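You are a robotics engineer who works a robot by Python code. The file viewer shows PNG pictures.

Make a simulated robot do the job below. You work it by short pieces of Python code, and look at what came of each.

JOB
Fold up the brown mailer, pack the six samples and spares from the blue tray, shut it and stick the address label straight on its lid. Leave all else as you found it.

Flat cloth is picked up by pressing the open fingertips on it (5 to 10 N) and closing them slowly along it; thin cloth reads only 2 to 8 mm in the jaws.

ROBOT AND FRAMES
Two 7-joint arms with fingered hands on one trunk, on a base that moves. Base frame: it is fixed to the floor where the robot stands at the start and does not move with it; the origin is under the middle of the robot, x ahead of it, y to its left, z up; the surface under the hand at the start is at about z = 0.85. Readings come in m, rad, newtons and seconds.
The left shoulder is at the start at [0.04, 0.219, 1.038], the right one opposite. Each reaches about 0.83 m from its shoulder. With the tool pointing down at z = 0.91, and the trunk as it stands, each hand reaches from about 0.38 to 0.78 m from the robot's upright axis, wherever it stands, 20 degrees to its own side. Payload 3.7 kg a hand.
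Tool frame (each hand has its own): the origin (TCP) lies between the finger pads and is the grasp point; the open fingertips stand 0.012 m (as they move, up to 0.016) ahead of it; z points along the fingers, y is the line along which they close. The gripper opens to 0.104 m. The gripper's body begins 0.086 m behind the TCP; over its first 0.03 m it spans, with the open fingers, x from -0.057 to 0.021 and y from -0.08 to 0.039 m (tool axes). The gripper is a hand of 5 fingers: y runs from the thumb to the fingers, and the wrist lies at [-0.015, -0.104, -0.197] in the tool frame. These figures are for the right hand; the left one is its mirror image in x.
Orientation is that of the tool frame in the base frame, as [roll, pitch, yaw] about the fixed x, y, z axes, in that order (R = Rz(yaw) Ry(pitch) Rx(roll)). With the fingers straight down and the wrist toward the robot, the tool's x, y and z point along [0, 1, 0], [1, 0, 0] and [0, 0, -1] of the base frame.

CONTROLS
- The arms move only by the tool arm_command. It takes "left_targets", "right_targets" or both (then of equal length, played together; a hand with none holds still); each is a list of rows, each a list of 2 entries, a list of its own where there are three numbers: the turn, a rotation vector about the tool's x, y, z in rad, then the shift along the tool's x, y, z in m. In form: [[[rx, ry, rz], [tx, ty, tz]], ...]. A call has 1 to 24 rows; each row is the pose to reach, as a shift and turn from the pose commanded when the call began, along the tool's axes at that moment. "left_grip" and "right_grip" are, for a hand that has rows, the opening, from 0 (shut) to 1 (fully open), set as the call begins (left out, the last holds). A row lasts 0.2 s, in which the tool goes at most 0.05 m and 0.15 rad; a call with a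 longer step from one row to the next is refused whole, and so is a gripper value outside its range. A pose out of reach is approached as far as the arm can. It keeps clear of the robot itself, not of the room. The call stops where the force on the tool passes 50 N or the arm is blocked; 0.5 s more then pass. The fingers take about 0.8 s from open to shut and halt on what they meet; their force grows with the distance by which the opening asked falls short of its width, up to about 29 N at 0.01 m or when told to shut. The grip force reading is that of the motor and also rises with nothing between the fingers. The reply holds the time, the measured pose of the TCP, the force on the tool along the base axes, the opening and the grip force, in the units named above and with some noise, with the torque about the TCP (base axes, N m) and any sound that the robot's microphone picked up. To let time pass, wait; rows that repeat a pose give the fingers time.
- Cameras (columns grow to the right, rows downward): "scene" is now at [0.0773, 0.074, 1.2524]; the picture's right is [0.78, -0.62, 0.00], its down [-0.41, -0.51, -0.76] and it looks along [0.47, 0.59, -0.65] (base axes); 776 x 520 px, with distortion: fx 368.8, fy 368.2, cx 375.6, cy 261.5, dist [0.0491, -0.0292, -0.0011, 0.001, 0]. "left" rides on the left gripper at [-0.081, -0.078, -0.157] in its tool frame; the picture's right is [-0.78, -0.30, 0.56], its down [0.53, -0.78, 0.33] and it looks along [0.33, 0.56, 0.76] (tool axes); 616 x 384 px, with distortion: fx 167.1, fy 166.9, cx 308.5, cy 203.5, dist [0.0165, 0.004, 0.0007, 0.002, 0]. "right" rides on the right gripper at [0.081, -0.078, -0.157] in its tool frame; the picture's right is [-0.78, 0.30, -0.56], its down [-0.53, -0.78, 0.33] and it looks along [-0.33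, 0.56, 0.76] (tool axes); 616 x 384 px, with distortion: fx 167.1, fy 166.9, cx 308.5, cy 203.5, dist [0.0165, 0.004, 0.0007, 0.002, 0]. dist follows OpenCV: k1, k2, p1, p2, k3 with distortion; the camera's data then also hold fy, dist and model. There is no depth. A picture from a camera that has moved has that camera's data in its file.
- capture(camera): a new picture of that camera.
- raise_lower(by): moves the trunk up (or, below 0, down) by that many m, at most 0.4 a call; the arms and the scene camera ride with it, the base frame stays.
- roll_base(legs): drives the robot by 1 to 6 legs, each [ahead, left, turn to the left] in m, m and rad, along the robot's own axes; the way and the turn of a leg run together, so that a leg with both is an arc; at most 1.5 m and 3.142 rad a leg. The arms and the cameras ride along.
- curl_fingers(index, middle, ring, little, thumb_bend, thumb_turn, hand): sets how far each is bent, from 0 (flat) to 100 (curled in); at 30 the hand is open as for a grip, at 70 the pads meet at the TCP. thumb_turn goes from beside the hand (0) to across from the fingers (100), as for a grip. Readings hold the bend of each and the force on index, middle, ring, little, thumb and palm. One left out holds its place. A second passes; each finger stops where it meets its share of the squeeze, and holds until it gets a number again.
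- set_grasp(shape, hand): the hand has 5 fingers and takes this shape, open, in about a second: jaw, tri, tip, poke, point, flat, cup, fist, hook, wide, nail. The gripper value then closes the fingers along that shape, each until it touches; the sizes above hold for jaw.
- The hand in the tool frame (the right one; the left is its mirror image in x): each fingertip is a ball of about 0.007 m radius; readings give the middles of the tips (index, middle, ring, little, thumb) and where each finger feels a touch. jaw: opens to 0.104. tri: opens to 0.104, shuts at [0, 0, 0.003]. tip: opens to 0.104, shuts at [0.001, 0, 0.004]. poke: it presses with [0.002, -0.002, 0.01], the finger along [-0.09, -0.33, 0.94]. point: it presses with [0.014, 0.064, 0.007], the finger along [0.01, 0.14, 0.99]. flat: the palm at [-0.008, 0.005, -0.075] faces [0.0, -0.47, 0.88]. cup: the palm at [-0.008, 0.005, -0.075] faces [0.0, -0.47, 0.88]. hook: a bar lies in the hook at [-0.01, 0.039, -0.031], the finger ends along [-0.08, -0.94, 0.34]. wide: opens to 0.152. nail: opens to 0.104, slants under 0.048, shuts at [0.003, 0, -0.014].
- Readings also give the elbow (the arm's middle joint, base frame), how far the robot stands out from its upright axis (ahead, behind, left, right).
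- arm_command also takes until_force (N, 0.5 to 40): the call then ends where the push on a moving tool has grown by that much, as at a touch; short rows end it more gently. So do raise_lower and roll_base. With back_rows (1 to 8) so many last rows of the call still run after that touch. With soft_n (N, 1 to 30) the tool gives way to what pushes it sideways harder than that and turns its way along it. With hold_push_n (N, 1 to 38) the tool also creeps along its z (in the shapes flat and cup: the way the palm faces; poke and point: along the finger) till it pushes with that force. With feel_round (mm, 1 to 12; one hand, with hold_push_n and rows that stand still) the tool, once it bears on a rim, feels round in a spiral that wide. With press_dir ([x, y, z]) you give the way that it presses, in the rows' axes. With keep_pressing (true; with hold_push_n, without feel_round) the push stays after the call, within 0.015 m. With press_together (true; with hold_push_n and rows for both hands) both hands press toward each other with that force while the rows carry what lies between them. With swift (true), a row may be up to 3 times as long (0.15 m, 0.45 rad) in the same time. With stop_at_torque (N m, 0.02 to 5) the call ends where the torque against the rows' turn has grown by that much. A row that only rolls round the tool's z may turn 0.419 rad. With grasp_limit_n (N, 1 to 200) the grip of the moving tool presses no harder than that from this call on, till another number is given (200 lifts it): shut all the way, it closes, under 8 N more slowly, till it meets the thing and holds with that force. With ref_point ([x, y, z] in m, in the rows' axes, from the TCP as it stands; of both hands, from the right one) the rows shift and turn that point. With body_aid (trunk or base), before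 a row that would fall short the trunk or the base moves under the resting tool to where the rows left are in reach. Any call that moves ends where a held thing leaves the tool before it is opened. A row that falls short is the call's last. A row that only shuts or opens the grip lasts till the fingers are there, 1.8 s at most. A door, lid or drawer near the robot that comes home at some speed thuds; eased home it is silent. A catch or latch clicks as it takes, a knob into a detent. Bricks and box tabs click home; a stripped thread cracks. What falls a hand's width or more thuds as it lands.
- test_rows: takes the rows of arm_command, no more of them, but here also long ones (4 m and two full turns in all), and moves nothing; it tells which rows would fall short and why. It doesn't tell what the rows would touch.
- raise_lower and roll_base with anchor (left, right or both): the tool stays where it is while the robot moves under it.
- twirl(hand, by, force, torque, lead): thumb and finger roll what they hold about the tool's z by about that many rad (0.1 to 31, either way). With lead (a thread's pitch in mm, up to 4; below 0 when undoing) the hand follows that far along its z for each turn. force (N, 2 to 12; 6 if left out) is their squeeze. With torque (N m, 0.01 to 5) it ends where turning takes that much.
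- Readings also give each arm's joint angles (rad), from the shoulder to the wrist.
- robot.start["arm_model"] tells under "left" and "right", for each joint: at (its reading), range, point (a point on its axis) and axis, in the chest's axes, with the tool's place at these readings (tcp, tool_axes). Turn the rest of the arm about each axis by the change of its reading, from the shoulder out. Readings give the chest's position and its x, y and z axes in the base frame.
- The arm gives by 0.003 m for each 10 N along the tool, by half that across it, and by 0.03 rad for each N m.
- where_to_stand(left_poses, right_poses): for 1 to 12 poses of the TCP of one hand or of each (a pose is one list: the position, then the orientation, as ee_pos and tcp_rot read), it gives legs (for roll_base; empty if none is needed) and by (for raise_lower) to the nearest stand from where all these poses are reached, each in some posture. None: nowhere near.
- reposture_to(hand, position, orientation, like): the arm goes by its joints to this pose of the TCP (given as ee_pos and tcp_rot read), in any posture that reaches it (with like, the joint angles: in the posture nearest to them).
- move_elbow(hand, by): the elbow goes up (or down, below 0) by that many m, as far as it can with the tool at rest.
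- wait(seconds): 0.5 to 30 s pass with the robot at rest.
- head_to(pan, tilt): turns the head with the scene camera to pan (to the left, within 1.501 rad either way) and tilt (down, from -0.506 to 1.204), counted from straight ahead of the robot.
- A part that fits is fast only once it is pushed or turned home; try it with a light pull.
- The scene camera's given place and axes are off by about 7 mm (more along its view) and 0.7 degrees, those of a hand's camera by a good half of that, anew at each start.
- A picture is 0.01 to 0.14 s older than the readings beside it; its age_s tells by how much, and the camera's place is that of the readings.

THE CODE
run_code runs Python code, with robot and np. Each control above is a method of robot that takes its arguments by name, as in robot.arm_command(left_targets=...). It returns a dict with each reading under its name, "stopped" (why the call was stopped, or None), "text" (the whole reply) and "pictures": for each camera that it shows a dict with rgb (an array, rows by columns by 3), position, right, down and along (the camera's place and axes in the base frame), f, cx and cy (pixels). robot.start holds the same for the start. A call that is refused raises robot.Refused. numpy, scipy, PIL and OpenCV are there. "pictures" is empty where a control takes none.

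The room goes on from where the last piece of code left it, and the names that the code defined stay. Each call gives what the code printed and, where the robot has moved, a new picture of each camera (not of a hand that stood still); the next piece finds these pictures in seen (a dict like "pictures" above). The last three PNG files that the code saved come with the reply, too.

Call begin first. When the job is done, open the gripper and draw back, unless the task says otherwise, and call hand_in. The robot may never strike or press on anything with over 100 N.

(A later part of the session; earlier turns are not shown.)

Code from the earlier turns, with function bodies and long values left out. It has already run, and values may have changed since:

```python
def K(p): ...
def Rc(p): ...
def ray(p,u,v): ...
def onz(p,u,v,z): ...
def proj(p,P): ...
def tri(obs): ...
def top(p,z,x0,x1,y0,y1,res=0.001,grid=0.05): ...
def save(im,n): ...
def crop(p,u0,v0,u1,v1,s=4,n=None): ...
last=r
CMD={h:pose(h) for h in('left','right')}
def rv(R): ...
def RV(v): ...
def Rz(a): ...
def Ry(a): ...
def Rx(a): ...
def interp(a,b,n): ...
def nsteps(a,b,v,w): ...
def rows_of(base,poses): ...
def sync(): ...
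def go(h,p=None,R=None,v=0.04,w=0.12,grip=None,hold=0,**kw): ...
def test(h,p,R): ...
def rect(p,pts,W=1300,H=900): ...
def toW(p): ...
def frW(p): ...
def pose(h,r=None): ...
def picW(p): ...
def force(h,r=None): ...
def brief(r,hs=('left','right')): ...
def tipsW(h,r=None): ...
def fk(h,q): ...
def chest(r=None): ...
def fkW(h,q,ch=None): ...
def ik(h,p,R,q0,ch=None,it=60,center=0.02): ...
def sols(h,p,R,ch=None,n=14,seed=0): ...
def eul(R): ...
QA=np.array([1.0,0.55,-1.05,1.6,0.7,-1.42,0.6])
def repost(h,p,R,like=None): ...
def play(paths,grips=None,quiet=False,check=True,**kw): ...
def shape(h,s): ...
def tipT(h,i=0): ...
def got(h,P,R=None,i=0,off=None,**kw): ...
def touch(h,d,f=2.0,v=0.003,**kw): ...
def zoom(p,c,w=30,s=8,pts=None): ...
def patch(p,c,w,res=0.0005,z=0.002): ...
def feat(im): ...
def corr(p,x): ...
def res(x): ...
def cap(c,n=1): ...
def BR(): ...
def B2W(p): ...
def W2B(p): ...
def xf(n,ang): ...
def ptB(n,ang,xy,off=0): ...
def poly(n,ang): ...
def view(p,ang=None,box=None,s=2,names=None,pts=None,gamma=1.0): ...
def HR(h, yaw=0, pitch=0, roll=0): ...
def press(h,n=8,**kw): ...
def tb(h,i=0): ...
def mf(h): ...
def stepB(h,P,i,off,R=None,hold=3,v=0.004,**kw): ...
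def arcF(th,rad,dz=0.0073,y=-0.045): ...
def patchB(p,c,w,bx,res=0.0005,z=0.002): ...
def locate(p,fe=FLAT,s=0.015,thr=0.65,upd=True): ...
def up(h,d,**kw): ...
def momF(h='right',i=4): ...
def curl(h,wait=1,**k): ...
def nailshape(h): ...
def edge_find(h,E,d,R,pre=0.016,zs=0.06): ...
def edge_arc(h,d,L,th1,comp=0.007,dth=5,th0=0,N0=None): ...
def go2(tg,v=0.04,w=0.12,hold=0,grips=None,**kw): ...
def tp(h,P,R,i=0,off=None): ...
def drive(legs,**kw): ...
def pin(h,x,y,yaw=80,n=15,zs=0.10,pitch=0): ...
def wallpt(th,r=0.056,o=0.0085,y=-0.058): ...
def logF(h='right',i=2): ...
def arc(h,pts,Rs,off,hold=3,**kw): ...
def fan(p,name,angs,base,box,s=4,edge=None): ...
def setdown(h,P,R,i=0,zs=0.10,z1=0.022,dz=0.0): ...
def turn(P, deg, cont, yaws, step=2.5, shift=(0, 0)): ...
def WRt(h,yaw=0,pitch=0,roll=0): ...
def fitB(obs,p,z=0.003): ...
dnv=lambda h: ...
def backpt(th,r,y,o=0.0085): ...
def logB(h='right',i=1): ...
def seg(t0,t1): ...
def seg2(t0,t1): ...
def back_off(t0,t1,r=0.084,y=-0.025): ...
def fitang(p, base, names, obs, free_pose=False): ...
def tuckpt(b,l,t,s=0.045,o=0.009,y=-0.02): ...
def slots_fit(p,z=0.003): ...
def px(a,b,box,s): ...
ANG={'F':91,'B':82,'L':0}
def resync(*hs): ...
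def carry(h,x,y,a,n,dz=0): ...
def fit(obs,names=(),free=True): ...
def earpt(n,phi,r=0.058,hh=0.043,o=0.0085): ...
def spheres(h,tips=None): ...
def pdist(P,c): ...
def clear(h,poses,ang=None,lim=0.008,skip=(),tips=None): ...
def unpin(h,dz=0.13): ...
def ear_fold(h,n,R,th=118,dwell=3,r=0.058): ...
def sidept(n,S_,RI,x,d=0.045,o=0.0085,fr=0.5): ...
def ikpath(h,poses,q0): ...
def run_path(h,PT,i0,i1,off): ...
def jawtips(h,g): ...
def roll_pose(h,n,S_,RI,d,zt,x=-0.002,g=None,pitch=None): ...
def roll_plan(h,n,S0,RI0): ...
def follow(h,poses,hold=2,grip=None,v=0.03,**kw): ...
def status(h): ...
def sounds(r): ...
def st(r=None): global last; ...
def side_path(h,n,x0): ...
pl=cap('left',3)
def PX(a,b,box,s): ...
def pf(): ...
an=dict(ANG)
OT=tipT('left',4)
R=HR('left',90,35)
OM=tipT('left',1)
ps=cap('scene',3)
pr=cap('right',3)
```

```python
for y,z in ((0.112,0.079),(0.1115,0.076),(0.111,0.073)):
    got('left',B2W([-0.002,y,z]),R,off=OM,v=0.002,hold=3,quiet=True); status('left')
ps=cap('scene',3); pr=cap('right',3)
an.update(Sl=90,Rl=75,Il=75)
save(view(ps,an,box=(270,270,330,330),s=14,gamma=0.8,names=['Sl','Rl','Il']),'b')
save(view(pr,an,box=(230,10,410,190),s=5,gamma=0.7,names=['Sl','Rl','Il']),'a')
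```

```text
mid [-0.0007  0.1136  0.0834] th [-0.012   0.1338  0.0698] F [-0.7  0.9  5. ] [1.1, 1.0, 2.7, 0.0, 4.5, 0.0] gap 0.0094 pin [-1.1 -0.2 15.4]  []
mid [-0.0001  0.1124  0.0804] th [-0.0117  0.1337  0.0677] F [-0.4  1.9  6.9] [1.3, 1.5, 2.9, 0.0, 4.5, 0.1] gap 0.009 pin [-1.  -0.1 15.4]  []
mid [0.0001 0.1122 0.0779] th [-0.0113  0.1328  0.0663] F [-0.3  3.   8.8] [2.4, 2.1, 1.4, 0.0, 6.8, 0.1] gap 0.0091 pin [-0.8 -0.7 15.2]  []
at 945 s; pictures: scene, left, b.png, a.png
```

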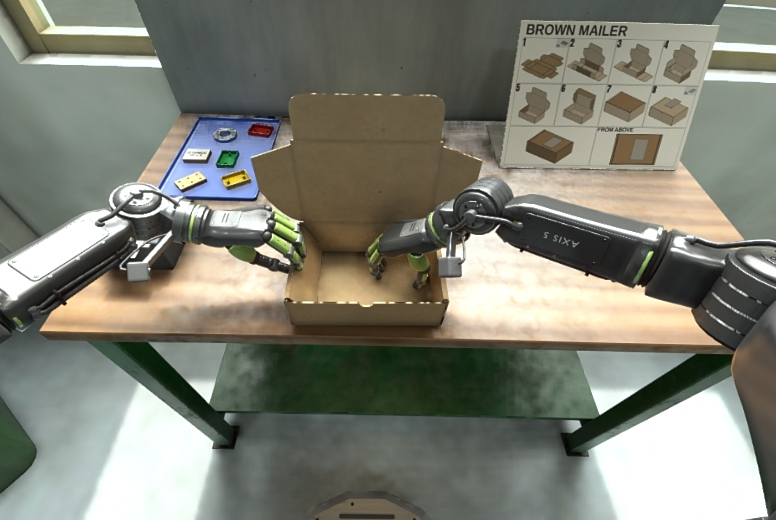

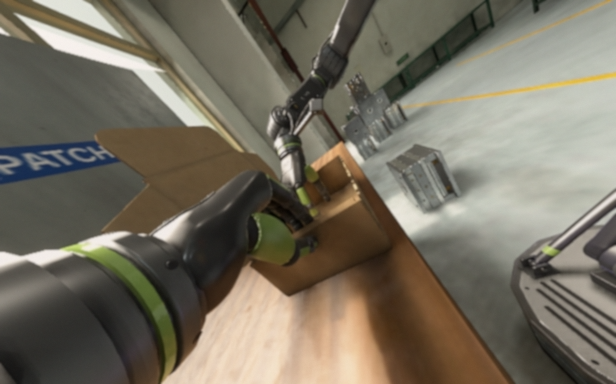

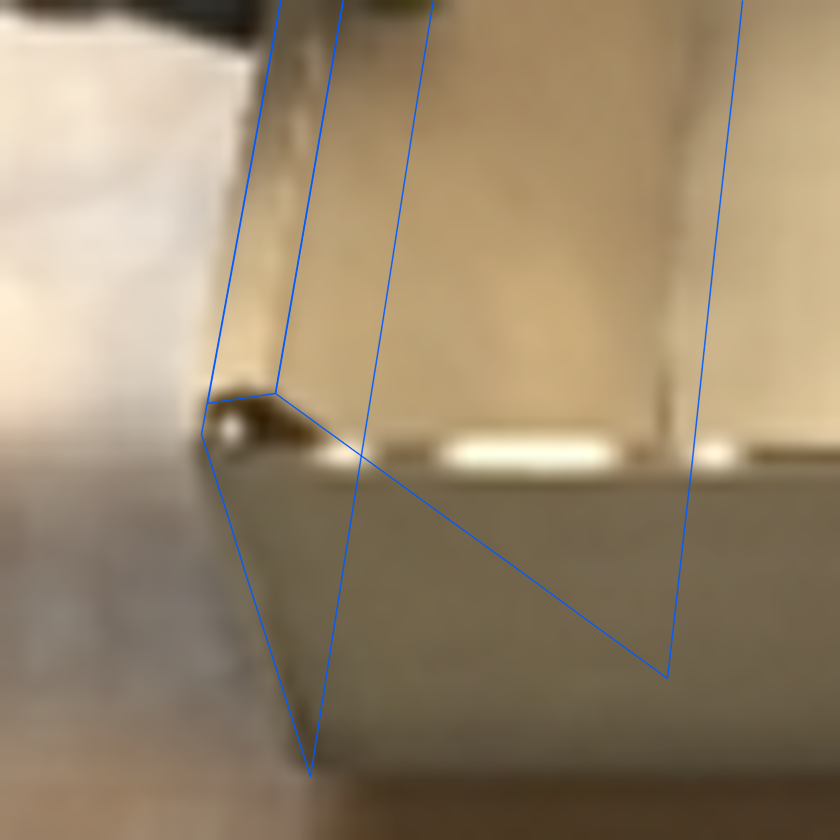

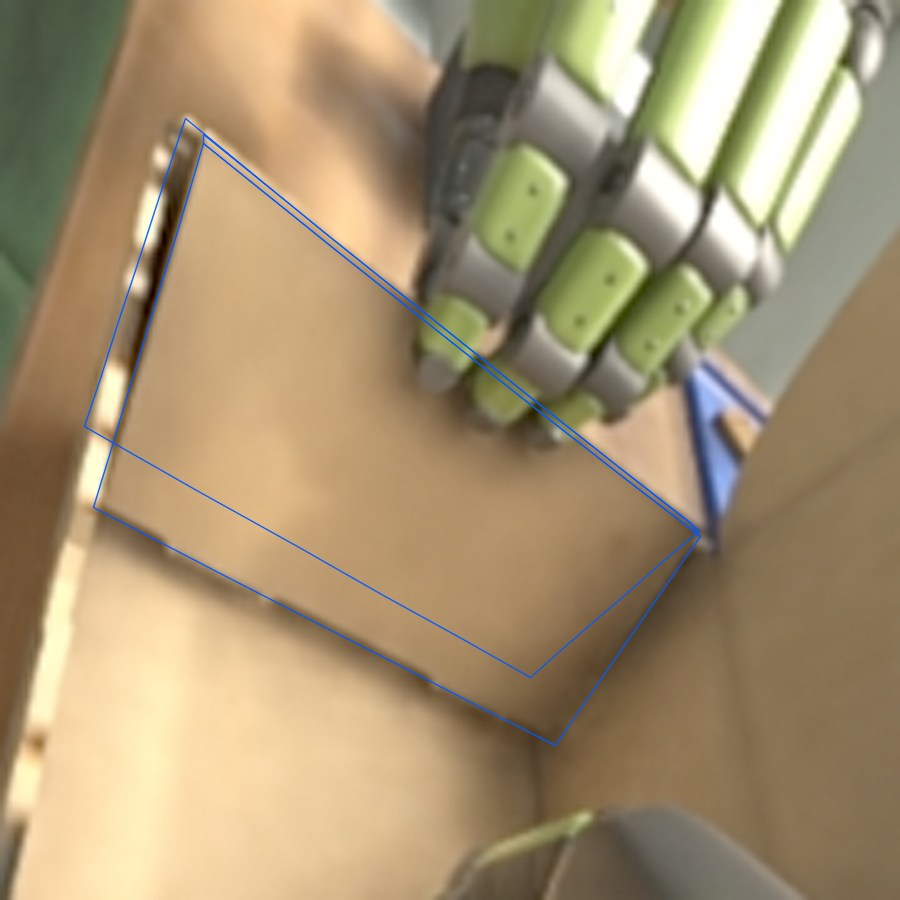

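```python
for y,z,pt in ((0.110,0.070,30),(0.1095,0.066,24),(0.109,0.061,17),(0.1085,0.055,10),(0.1085,0.048,4)):
    got('left',B2W([-0.002,y,z]),HR('left',90,pt),off=OM,v=0.003,w=0.05,hold=3,quiet=True); status('left')
    if 'heard' in last: break
ps=cap('scene',3); pr=cap('right',3)
an.update(Sl=90,Rl=90,Il=90)
save(view(ps,an,box=(270,270,330,330),s=14,gamma=0.8,names=['Sl','Rl','Il']),'b')
save(view(pr,an,box=(230,10,410,190),s=5,gamma=0.7,names=['Sl','Rl','Il']),'a')
```

```text
mid [0.0002 0.1111 0.0741] th [-0.0108  0.1327  0.0633] F [-0.8  2.2  5.7] [2.9, 1.6, 1.4, 1.4, 7.6, 0.1] gap 0.0106 pin [-1.1 -0.6 15.3]  []
mid [-0.002   0.111   0.0719] th [-0.0121  0.1329  0.0639] F [-0.4  3.2  6.6] [1.8, 1.1, 0.2, 3.6, 5.4, 0.0] gap 0.0102 pin [-1.3 -1.1 17. ]  []
mid [-0.0005  0.1097  0.0657] th [-0.0107  0.1333  0.0587] F [-0.6  2.9  6.9] [1.5, 0.7, 0.0, 2.6, 5.6, 0.1] gap 0.0091 pin [-1.2 -1.  16.9]  []
mid [0.0006 0.1096 0.0596] th [-0.0106  0.134   0.0554] F [0.8 1.4 4.2] [1.2, 0.7, 0.0, 0.8, 3.8, 0.0] gap 0.0107 pin [-1.4 -1.1 16.8]  []
mid [-0.0012  0.1107  0.051 ] th [-0.0117  0.1346  0.05  ] F [0.4 2.1 3.2] [0.7, 0.7, 0.0, 0.0, 4.0, 0.1] gap 0.0096 pin [-1.6 -1.  17.2]  []
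at 953 s; pictures: scene, left, b.png, a.png
```

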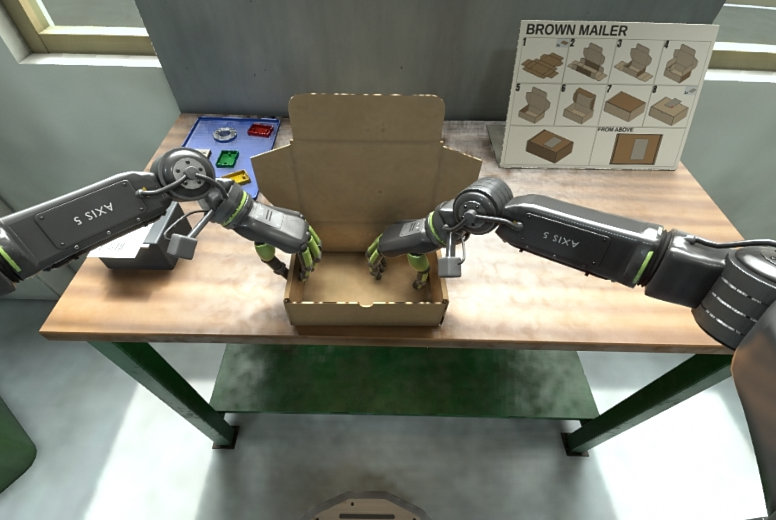

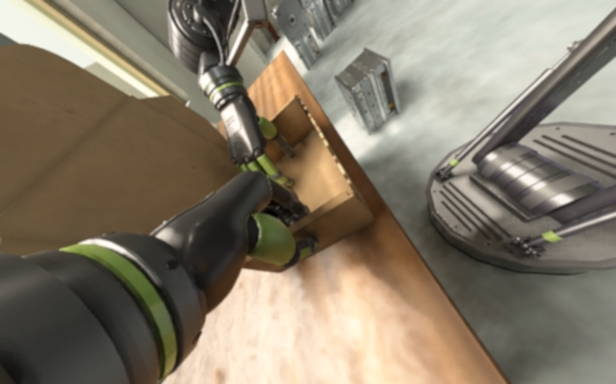

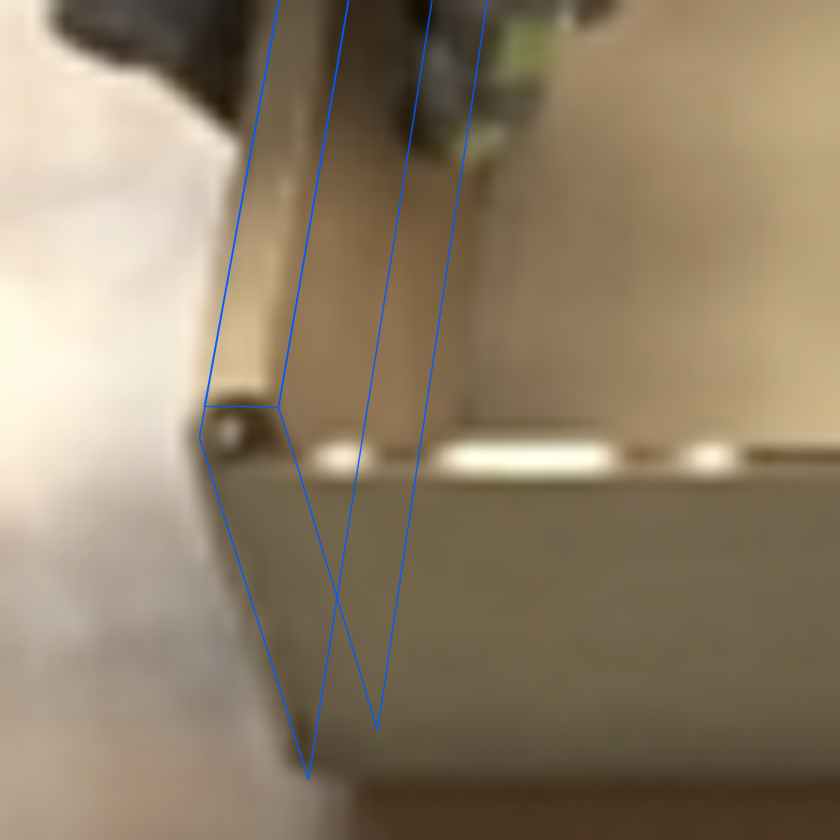

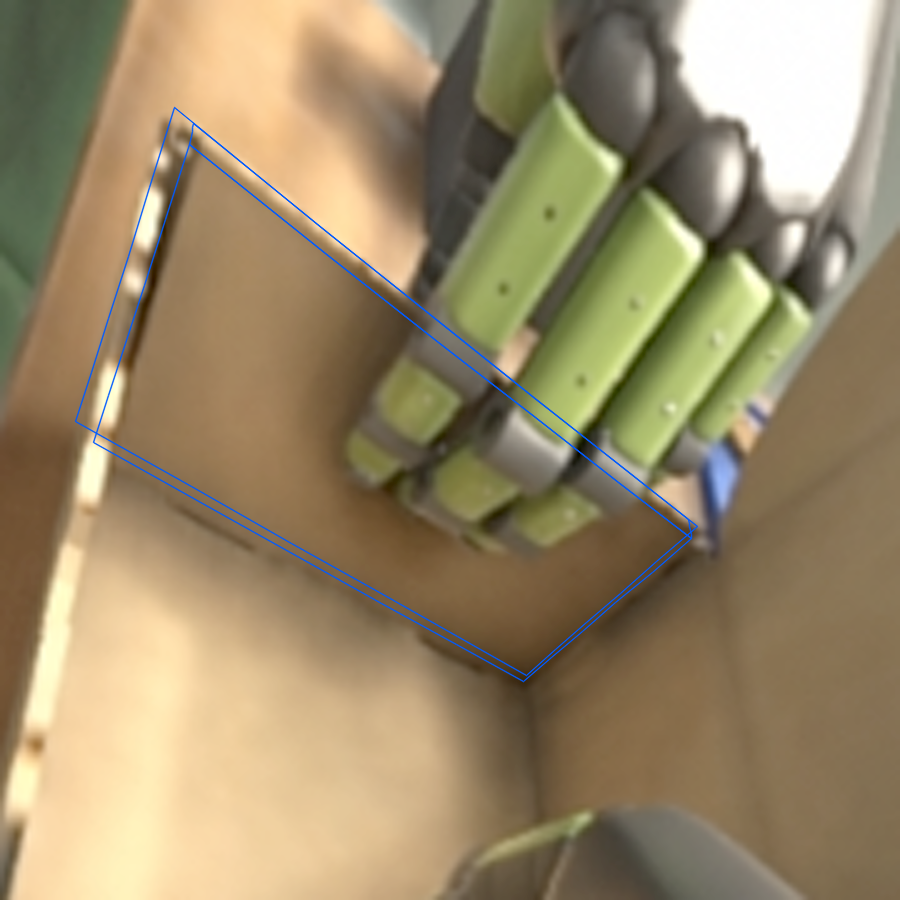

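```python
for y,z,pt,g in ((0.109,0.040,0,None),(0.1095,0.032,-4,None),(0.110,0.025,-7,None),(0.111,0.020,-8,None),(0.1115,0.018,-8,0.05)):
    got('left',B2W([-0.002,y,z]),HR('left',90,pt),off=OM,v=0.003,w=0.05,hold=3,quiet=True,grip=g); status('left')
    if 'heard' in last: break
ps=cap('scene',3); pr=cap('right',3)
save(view(ps,an,box=(270,270,330,330),s=14,gamma=0.8,names=['Sl','Rl','Il']),'b')
save(view(pr,None,box=(230,10,410,190),s=5,gamma=0.7,names=['Sl','Rl','Il']),'a')
```

```text
mid [-0.0008  0.1085  0.0418] th [-0.0133  0.1353  0.0424] F [-0.3 -0.   1.2] [0.6, 0.9, 0.0, 0.0, 0.8, 0.0] gap 0.0087 pin [-1.3 -0.2 16.8]  []
mid [-0.0004  0.1102  0.0335] th [-0.0123  0.1354  0.037 ] F [-0.  -0.6  0.8] [0.4, 0.8, 0.0, 0.0, 0.7, 0.0] gap 0.0088 pin [-1.9 -0.5 17.1]  []
mid [0.0009 0.1098 0.0266] th [-0.0108  0.1348  0.0313] F [ 0.3 -0.8  1. ] [0.5, 0.9, 0.1, 0.0, 0.2, 0.0] gap 0.0088 pin [-1.3 -0.  17. ]  []
mid [-0.0001  0.1106  0.0213] th [-0.0118  0.1355  0.0264] F [-0.4 -1.   0.7] [0.4, 0.7, 0.0, 0.0, 0.1, 0.0] gap 0.0088 pin [-1.3 -0.3 16.8]  []
mid [-0.0015  0.1137  0.021 ] th [-0.0119  0.1341  0.0248] F [1.1 0.  1.3] [7.4, 4.5, 0.1, 0.1, 11.9, 0.0] gap 0.0099 pin [-1.5 -0.7 17. ]  []
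at 960 s; pictures: scene, left, b.png, a.png
```

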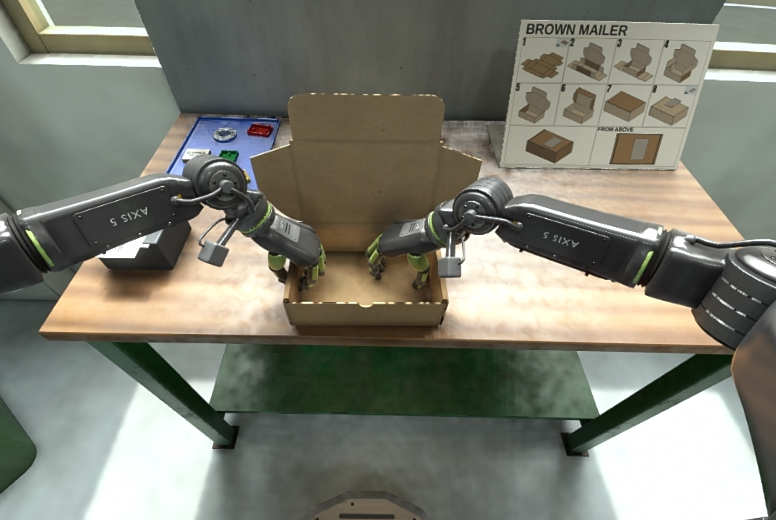

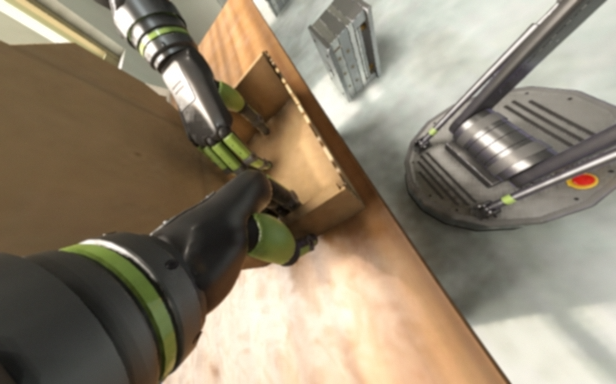

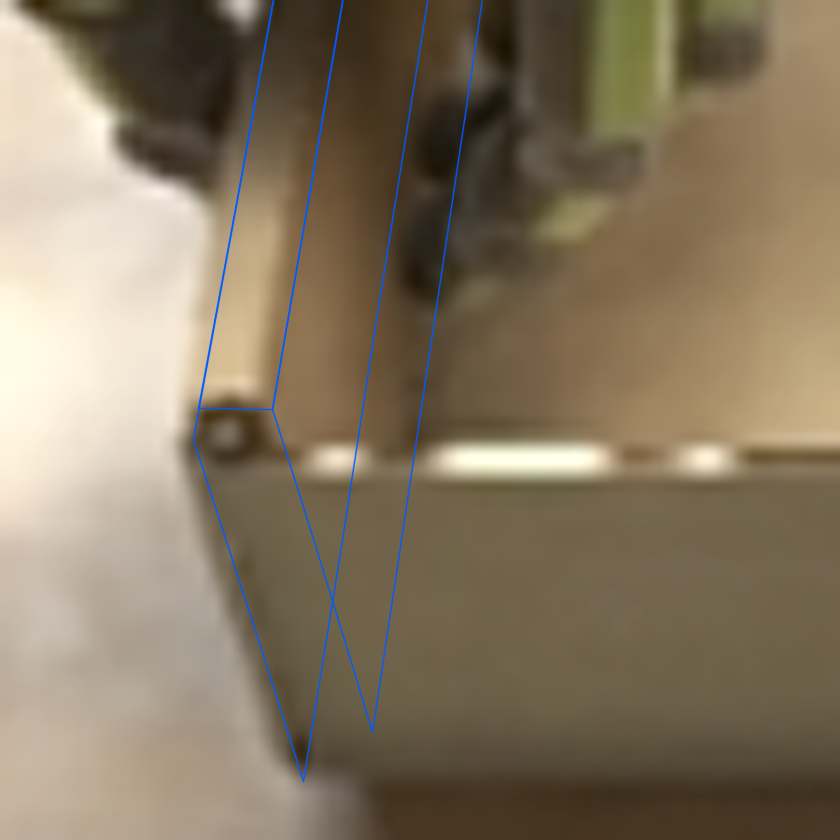

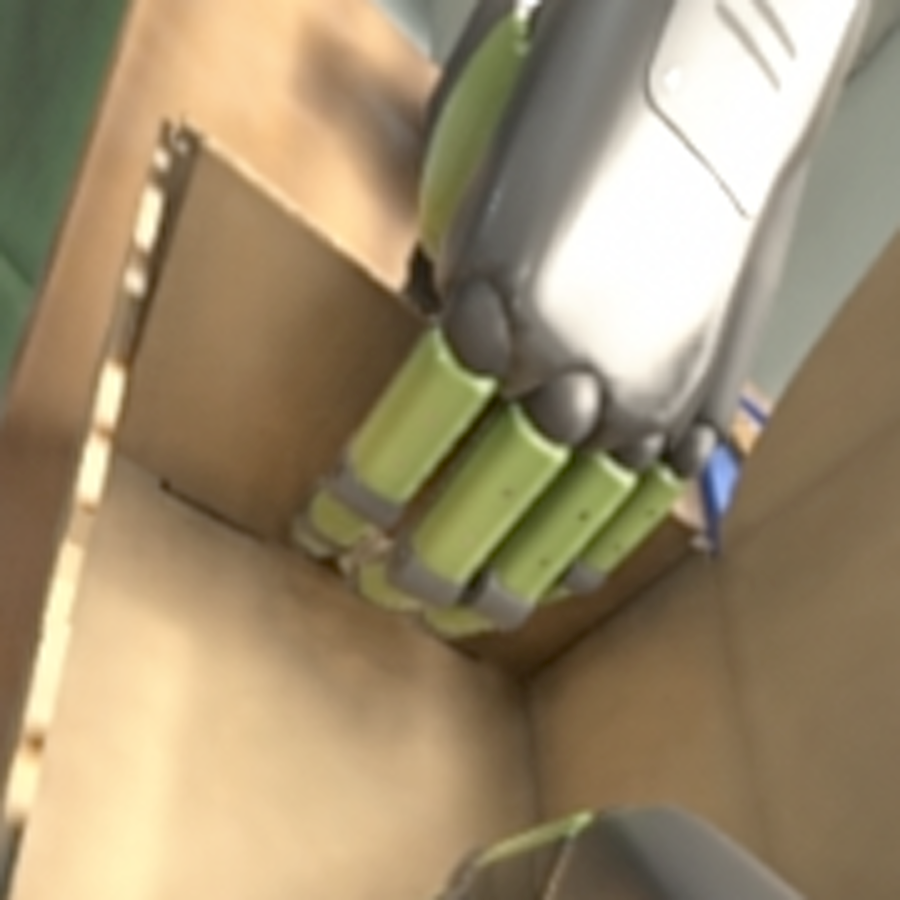

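```python
for k in range(3):
    go('left',CMD['left'][0]+[0,0,-0.0025],hold=3,quiet=True); status('left')
    if 'heard' in last: break
ps=cap('scene',3); pr=cap('right',3)
save(view(ps,an,box=(270,270,330,330),s=14,gamma=0.8,names=['Sl','Rl','Il']),'b')
save(view(pr,None,box=(230,10,410,190),s=5,gamma=0.7,names=['Sl','Rl','Il']),'a')
```

```text
mid [-0.0013  0.1133  0.0207] th [-0.0117  0.1337  0.0245] F [-0.3  0.5  5.7] [6.7, 3.7, 0.0, 0.0, 10.5, 0.1] gap 0.0096 pin [-0.6 -0.2 16.8]  []
mid [-0.0002  0.1141  0.0215] th [-0.012   0.1322  0.0248] F [-1.8  0.8  9.4] [6.6, 3.9, 1.0, 0.0, 12.2, 0.0] gap 0.0096 pin [-0.6 -0.  16.3]  []
mid [0.0002 0.1138 0.021 ] th [-0.0108  0.133   0.0244] F [-2.5 -0.  12.8] [6.5, 3.6, 1.0, 0.0, 10.7, 0.0] gap 0.0093 pin [-0.2  0.2 15.9]  []
at 964 s; pictures: scene, b.png, a.png
```

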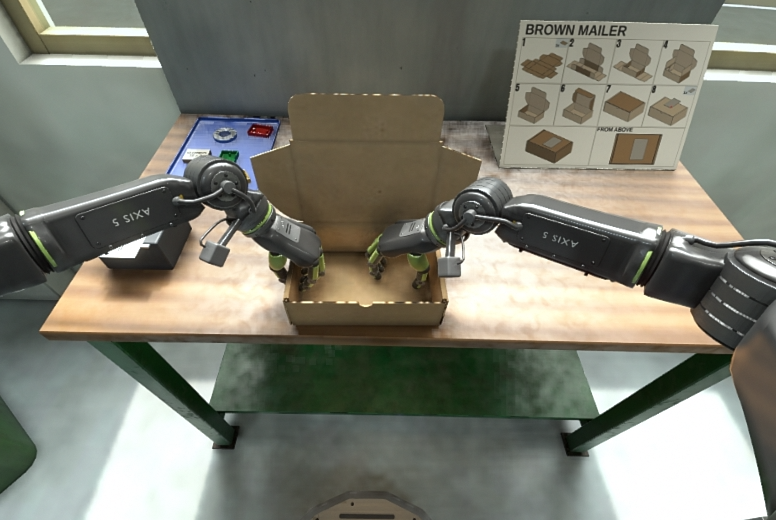

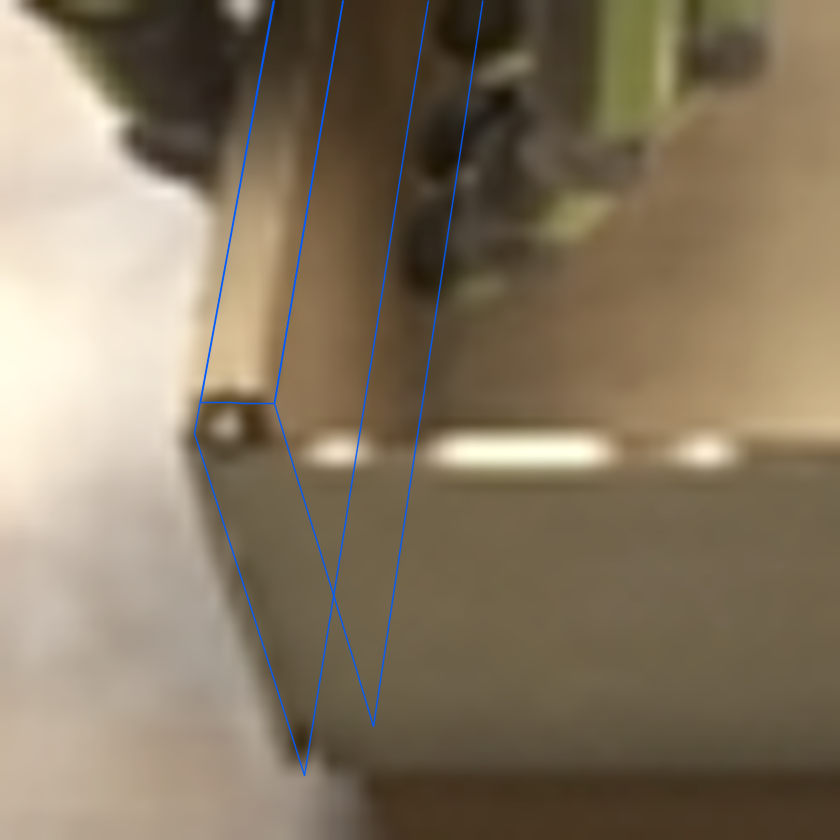

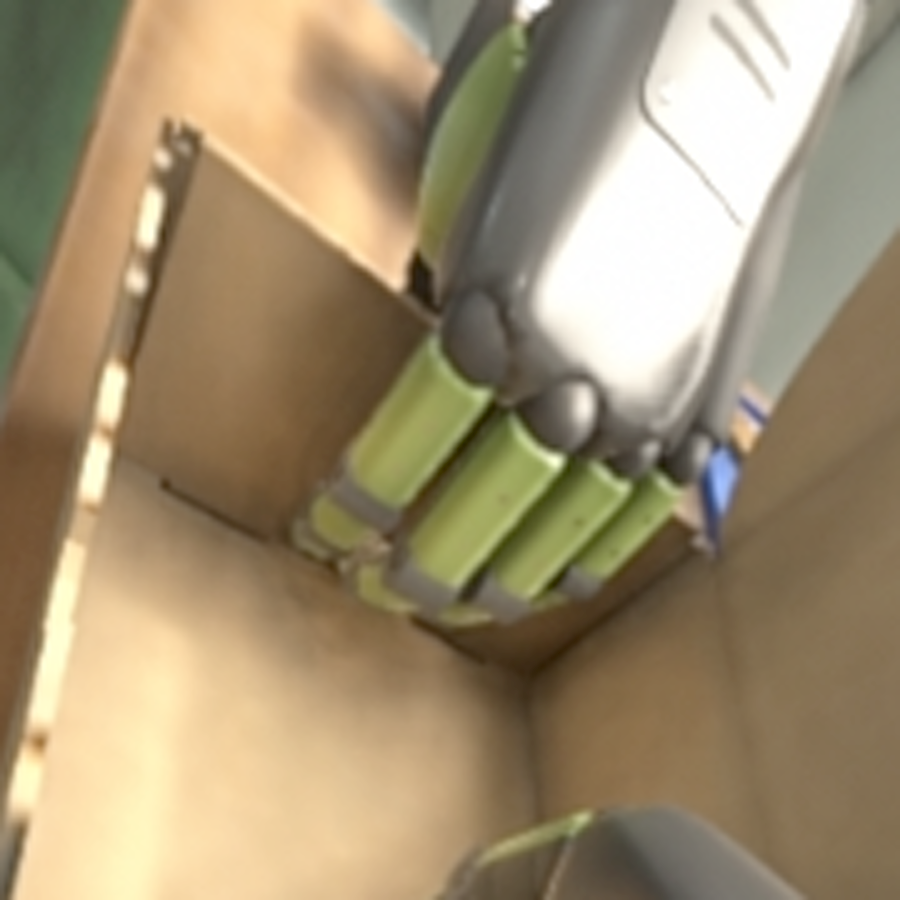

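```python
go('left',grip=0.085,hold=4,quiet=True); status('left')
pr=cap('right',3); save(view(pr,None,box=(250,90,350,160),s=10,gamma=0.7),'a')
```

```text
mid [-0.0011  0.1119  0.0216] th [-0.0114  0.1336  0.0252] F [ 0.1 -0.9  1.2] [1.2, 0.8, 0.3, 0.0, 1.3, 0.0] gap 0.0111 pin [-1.3 -0.2 16.9]  []
at 966 s; pictures: scene, a.png
```

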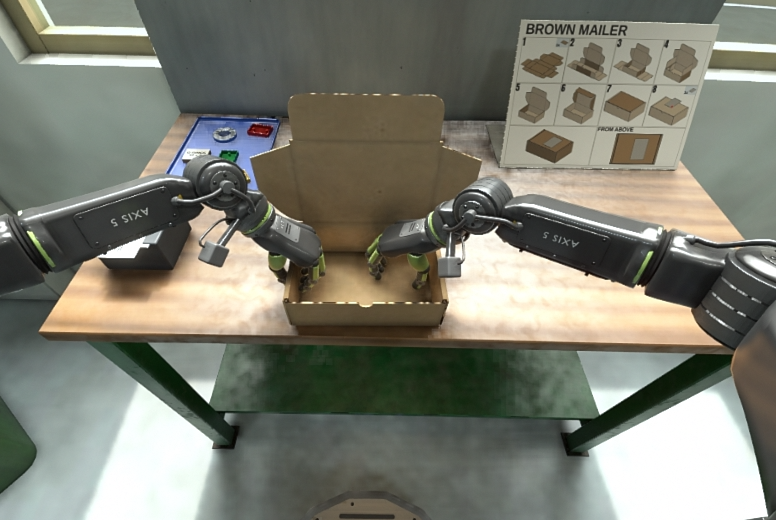

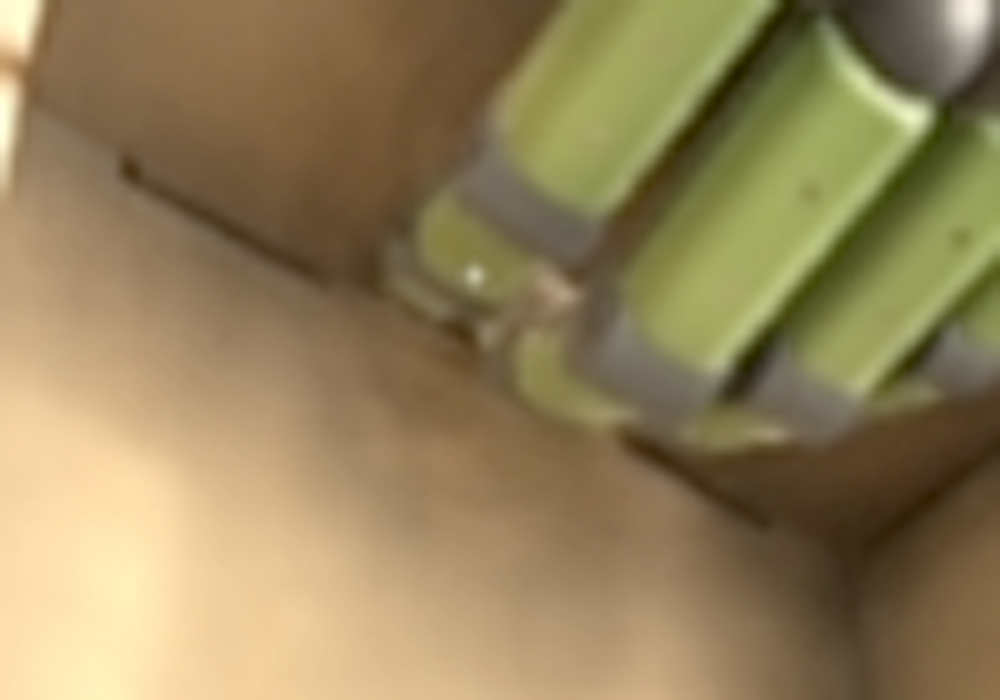

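```python
resync('left'); go('left',CMD['left'][0]+BR()@[0.012,0,0.0],v=0.005,quiet=True); status('left')
unpin('right',0.14)
go('right',B2W([-0.10,-0.03,0.17]),HR('right',45,20),quiet=True)
shape('right','poke'); st(robot.wait(seconds=0.5))
print([tipT('right',i).round(3) for i in range(5)])
OP=tipT('right',0)
RP=HR('right',40,22)
print('finger dir',(BR().T@RP@[-0.09,-0.33,0.94]).round(2))
for z in (0.13,0.085):
    print(test('right',*tp('right',[-0.06,0.117,z],RP,off=OP)))
status('left')
```

```text
mid [0.0105 0.1126 0.0098] th [-0.0002  0.1355  0.0143] F [-1.8 -0.9  0.6] [0.5, 0.6, 0.0, 0.2, 1.1, 0.1] gap 0.0071 pin [-0.9 -0.1 16.9]  []
[array([0.004, 0.001, 0.003]), array([-0.009, -0.003, -0.047]), array([-0.025, -0.006, -0.055]), array([-0.037, -0.009, -0.062]), array([ 0.006, -0.003, -0.041])]
finger dir [ 0.09 -0.04 -1.  ]
right hand would fall short: row 1 (row 1: joint 5, 7 at its end (1 is at the shoulder); short by 0.093 m and 0.07 rad; another posture of the arm reaches the last pose; with body_aid the robot looks for a place from which the rows are in reach)
right fingertips at the last pose, as now bent (base frame): [[0.284, 0.356, 0.979], [0.284, 0.331, 1.024], [0.295, 0.318, 1.03], [0.304, 0.308, 1.036], [0.272, 0.34, 1.018]]
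right hand would fall short: row 1 (row 1: joint 5, 7 at its end (1 is at the shoulder); short by 0.097 m and 0.07 rad; another posture of the arm reaches the last pose; with body_aid the robot looks for a place from which the rows are in reach)
right fingertips at the last pose, as now bent (base frame): [[0.284, 0.356, 0.934], [0.284, 0.331, 0.979], [0.296, 0.317, 0.985], [0.304, 0.308, 0.991], [0.272, 0.339, 0.973]]
mid [0.0094 0.1124 0.0109] th [-0.0013  0.1353  0.0154] F [ 0.6 -0.1  0.4] [0.7, 0.7, 0.0, 0.2, 1.0, 0.0] gap 0.0071 pin [0.3 0.2 0. ]  []
at 977 s; pictures: scene, right, left
```

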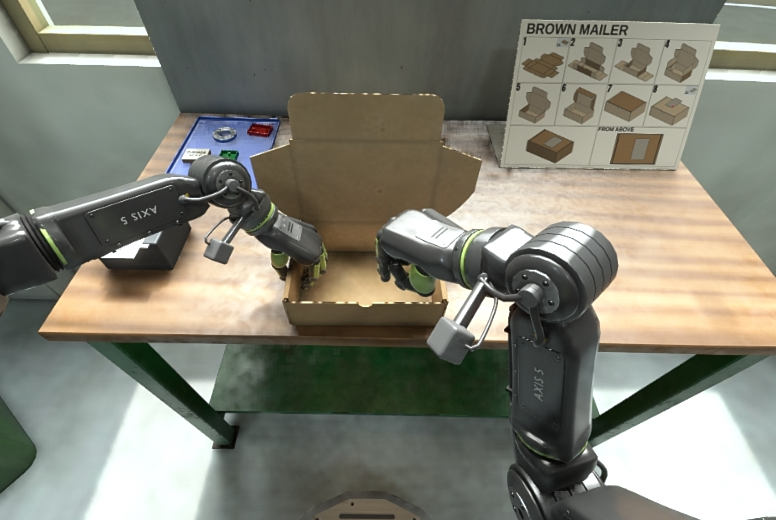

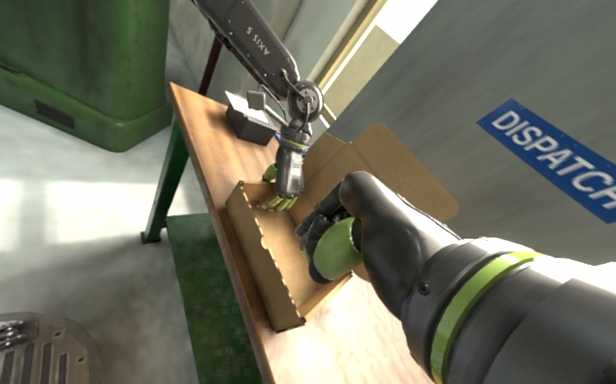

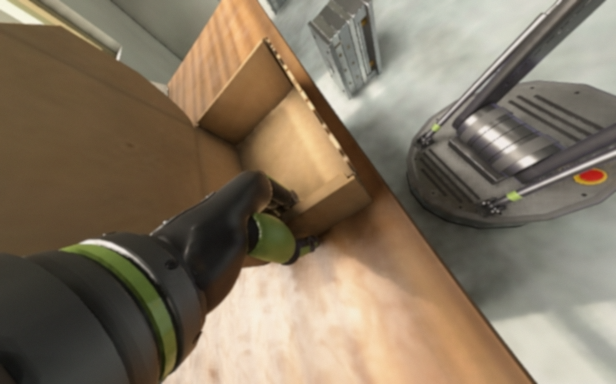

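```python
go('left',CMD['left'][0]+[0,0,0.008],v=0.004,quiet=True); status('left')
print(last['right_joint angles'])
for s_ in sols('right',*tp('right',[-0.06,0.117,0.085],RP,off=OP)): print(s_[0].round(2),round(s_[1],2),s_[2].round(2))
go('right',B2W([-0.14,-0.27,0.19]),HR('right',40,15),quiet=True)
repost('right',B2W([-0.14,-0.25,0.19]),HR('right',40,15),like=QA)
print(test('right',*tp('right',[-0.06,0.117,0.085],RP,off=OP)))
```

```text
mid [0.01   0.1122 0.0191] th [-0.0007  0.1351  0.0236] F [-0.1  0.7 -0.4] [0.1, 0.4, 0.1, 0.4, 0.8, 0.1] gap 0.0071 pin [-0.3  0.   0.6]  []
[0.33, 0.007, -0.302, 2.41, -2.655, 1.733, 3.011]
[ 0.47  0.06 -0.89  1.98  0.11 -1.21  0.36] 0.46 [-0.41 -0.26  0.08]
like [ 0.66  1.76 -0.75  2.44  1.56 -0.5   0.06] 6.8809067991074455e-15 0.07275070592772614
  R p [-0.2499 -0.2856  0.1897] F [ 0.6 -0.6 -1.7] gap 0.0 ff [0.0, 0.0, 0.1, 0.0, 0.1, 0.1]
[0.656, 1.768, -0.757, 2.438, 1.56, -0.485, 0.051]
every row is in reach
right fingertips at the last pose, as now bent (base frame): [[0.283, 0.356, 0.935], [0.284, 0.33, 0.98], [0.295, 0.317, 0.986], [0.304, 0.308, 0.992], [0.272, 0.339, 0.974]]
at 987 s; pictures: scene, right, left
```

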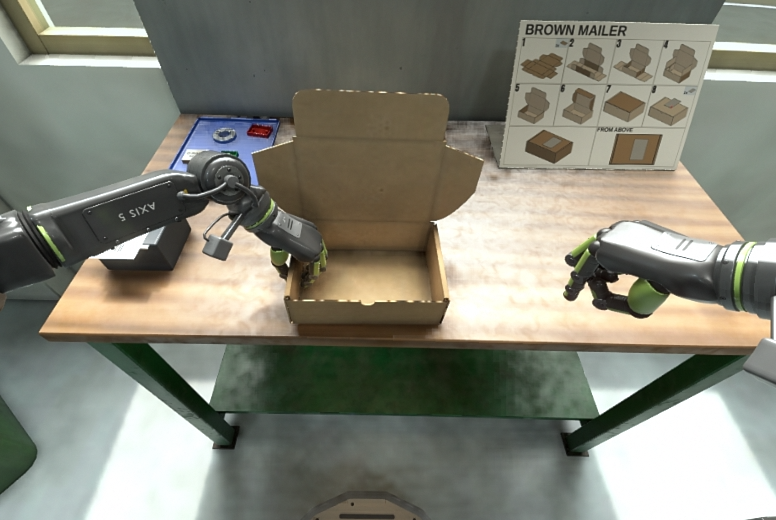

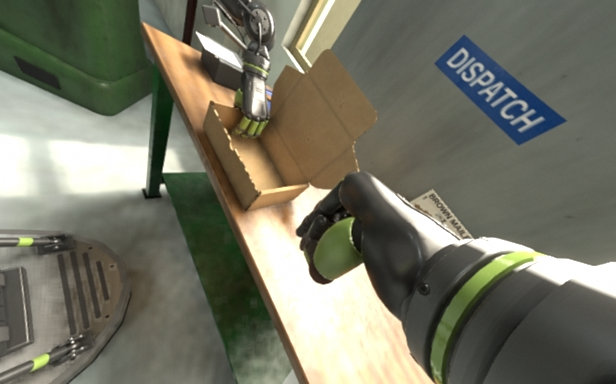

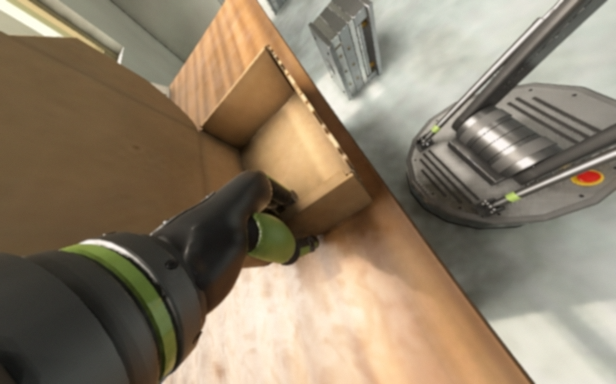

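```python
go('left',CMD['left'][0]+[0,0,-0.008],v=0.004,quiet=True,hold=2); status('left')
got('right',B2W([-0.10,0.05,0.16]),RP,off=OP,quiet=True)
got('right',B2W([-0.062,0.117,0.11]),RP,off=OP,quiet=True,v=0.015,until_force=3); resync('right'); print(tb('right',0))
ps=cap('scene',3); pl=cap('left',3)
save(view(ps,an,box=(265,200,465,340),s=7,gamma=0.8),'a')
save(view(pl,an,box=(240,100,420,260),s=6,gamma=0.8,names=['Sl','Rl','F','base']),'b')
```

```text
mid [0.011  0.1115 0.0119] th [0.0003 0.1344 0.0164] F [0.  0.  0.2] [0.4, 0.7, 0.0, 0.0, 0.7, 0.0] gap 0.0071 pin [ 0.3  0.2 -0. ]  []
Traceback (most recent call last):
  File "code117", line 2, in <module>
    got('right',B2W([-0.10,0.05,0.16]),RP,off=OP,quiet=True)
    ~~~^^^^^^^^^^^^^^^^^^^^^^^^^^^^^^^^^^^^^^^^^^^^^^^^^^^^^
  File "code13", line 7, in got
    return go(h,np.array(P,float)-R@off,R,**kw)
  File "code4", line 42, in go
    return play({h:ps},{h:grip} if grip is not None else None,**kw)
  File "code12", line 14, in play
    if 'fall short' in t: raise RuntimeError(t)
                          ^^^^^^^^^^^^^^^^^^^^^
RuntimeError: right hand would fall short: row 2, 3, 4, 5 (row 2: joint 4 at its end (1 is at the shoulder); short by 0.01 m and 0.0 rad; another posture of the arm reaches the last pose; with body_aid the robot looks for a place from which the rows are in reach)
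right fingertips at the last pose, as now bent (base frame): [[0.273, 0.278, 1.01], [0.273, 0.253, 1.055], [0.285, 0.24, 1.061], [0.293, 0.23, 1.067], [0.261, 0.262, 1.049]]
at 988 s; pictures: scene, left
```

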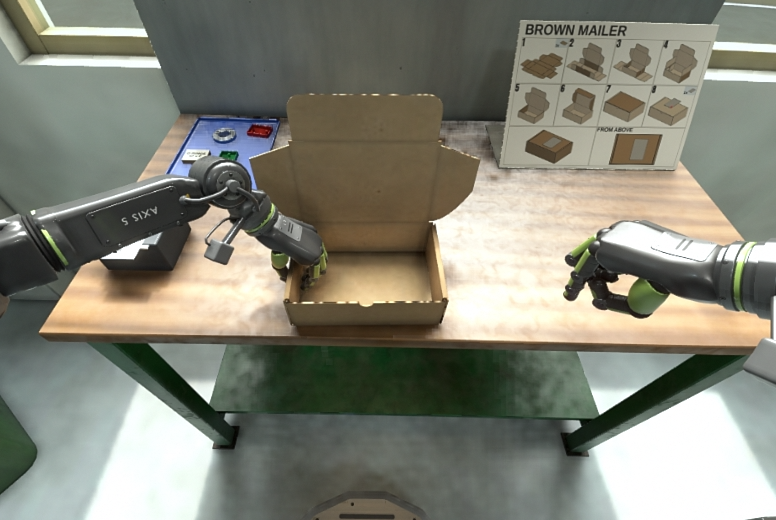

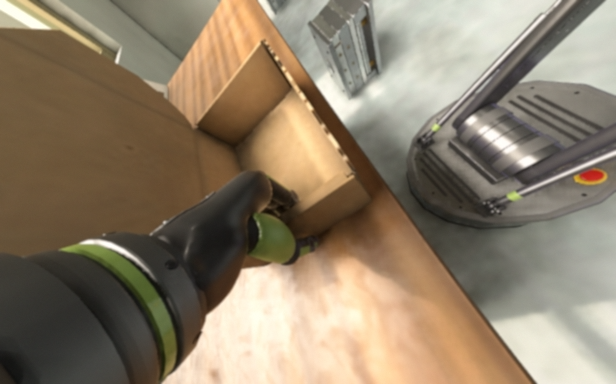

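```python
got('right',B2W([-0.04,-0.2,0.15]),HR('right',42,15),off=OP,quiet=True)
got('right',B2W([-0.06,0.03,0.13]),RP,off=OP,quiet=True)
got('right',B2W([-0.062,0.117,0.11]),RP,off=OP,quiet=True,v=0.015,until_force=3); resync('right'); print(tb('right',0))
ps=cap('scene',3); pl=cap('left',3); pr=cap('right',3)
save(view(ps,an,box=(265,200,465,340),s=7,gamma=0.8),'a')
save(view(pl,an,box=(240,100,420,260),s=6,gamma=0.8,names=['Sl','Rl','F','base']),'b')
save(view(pr,an,box=(200,100,400,300),s=5,gamma=0.8,names=['Sl','Rl','Il','F','base']),'c')
```

```text
[-0.0614  0.1167  0.1096]
at 997 s; pictures: scene, right, a.png, b.png, c.png
```

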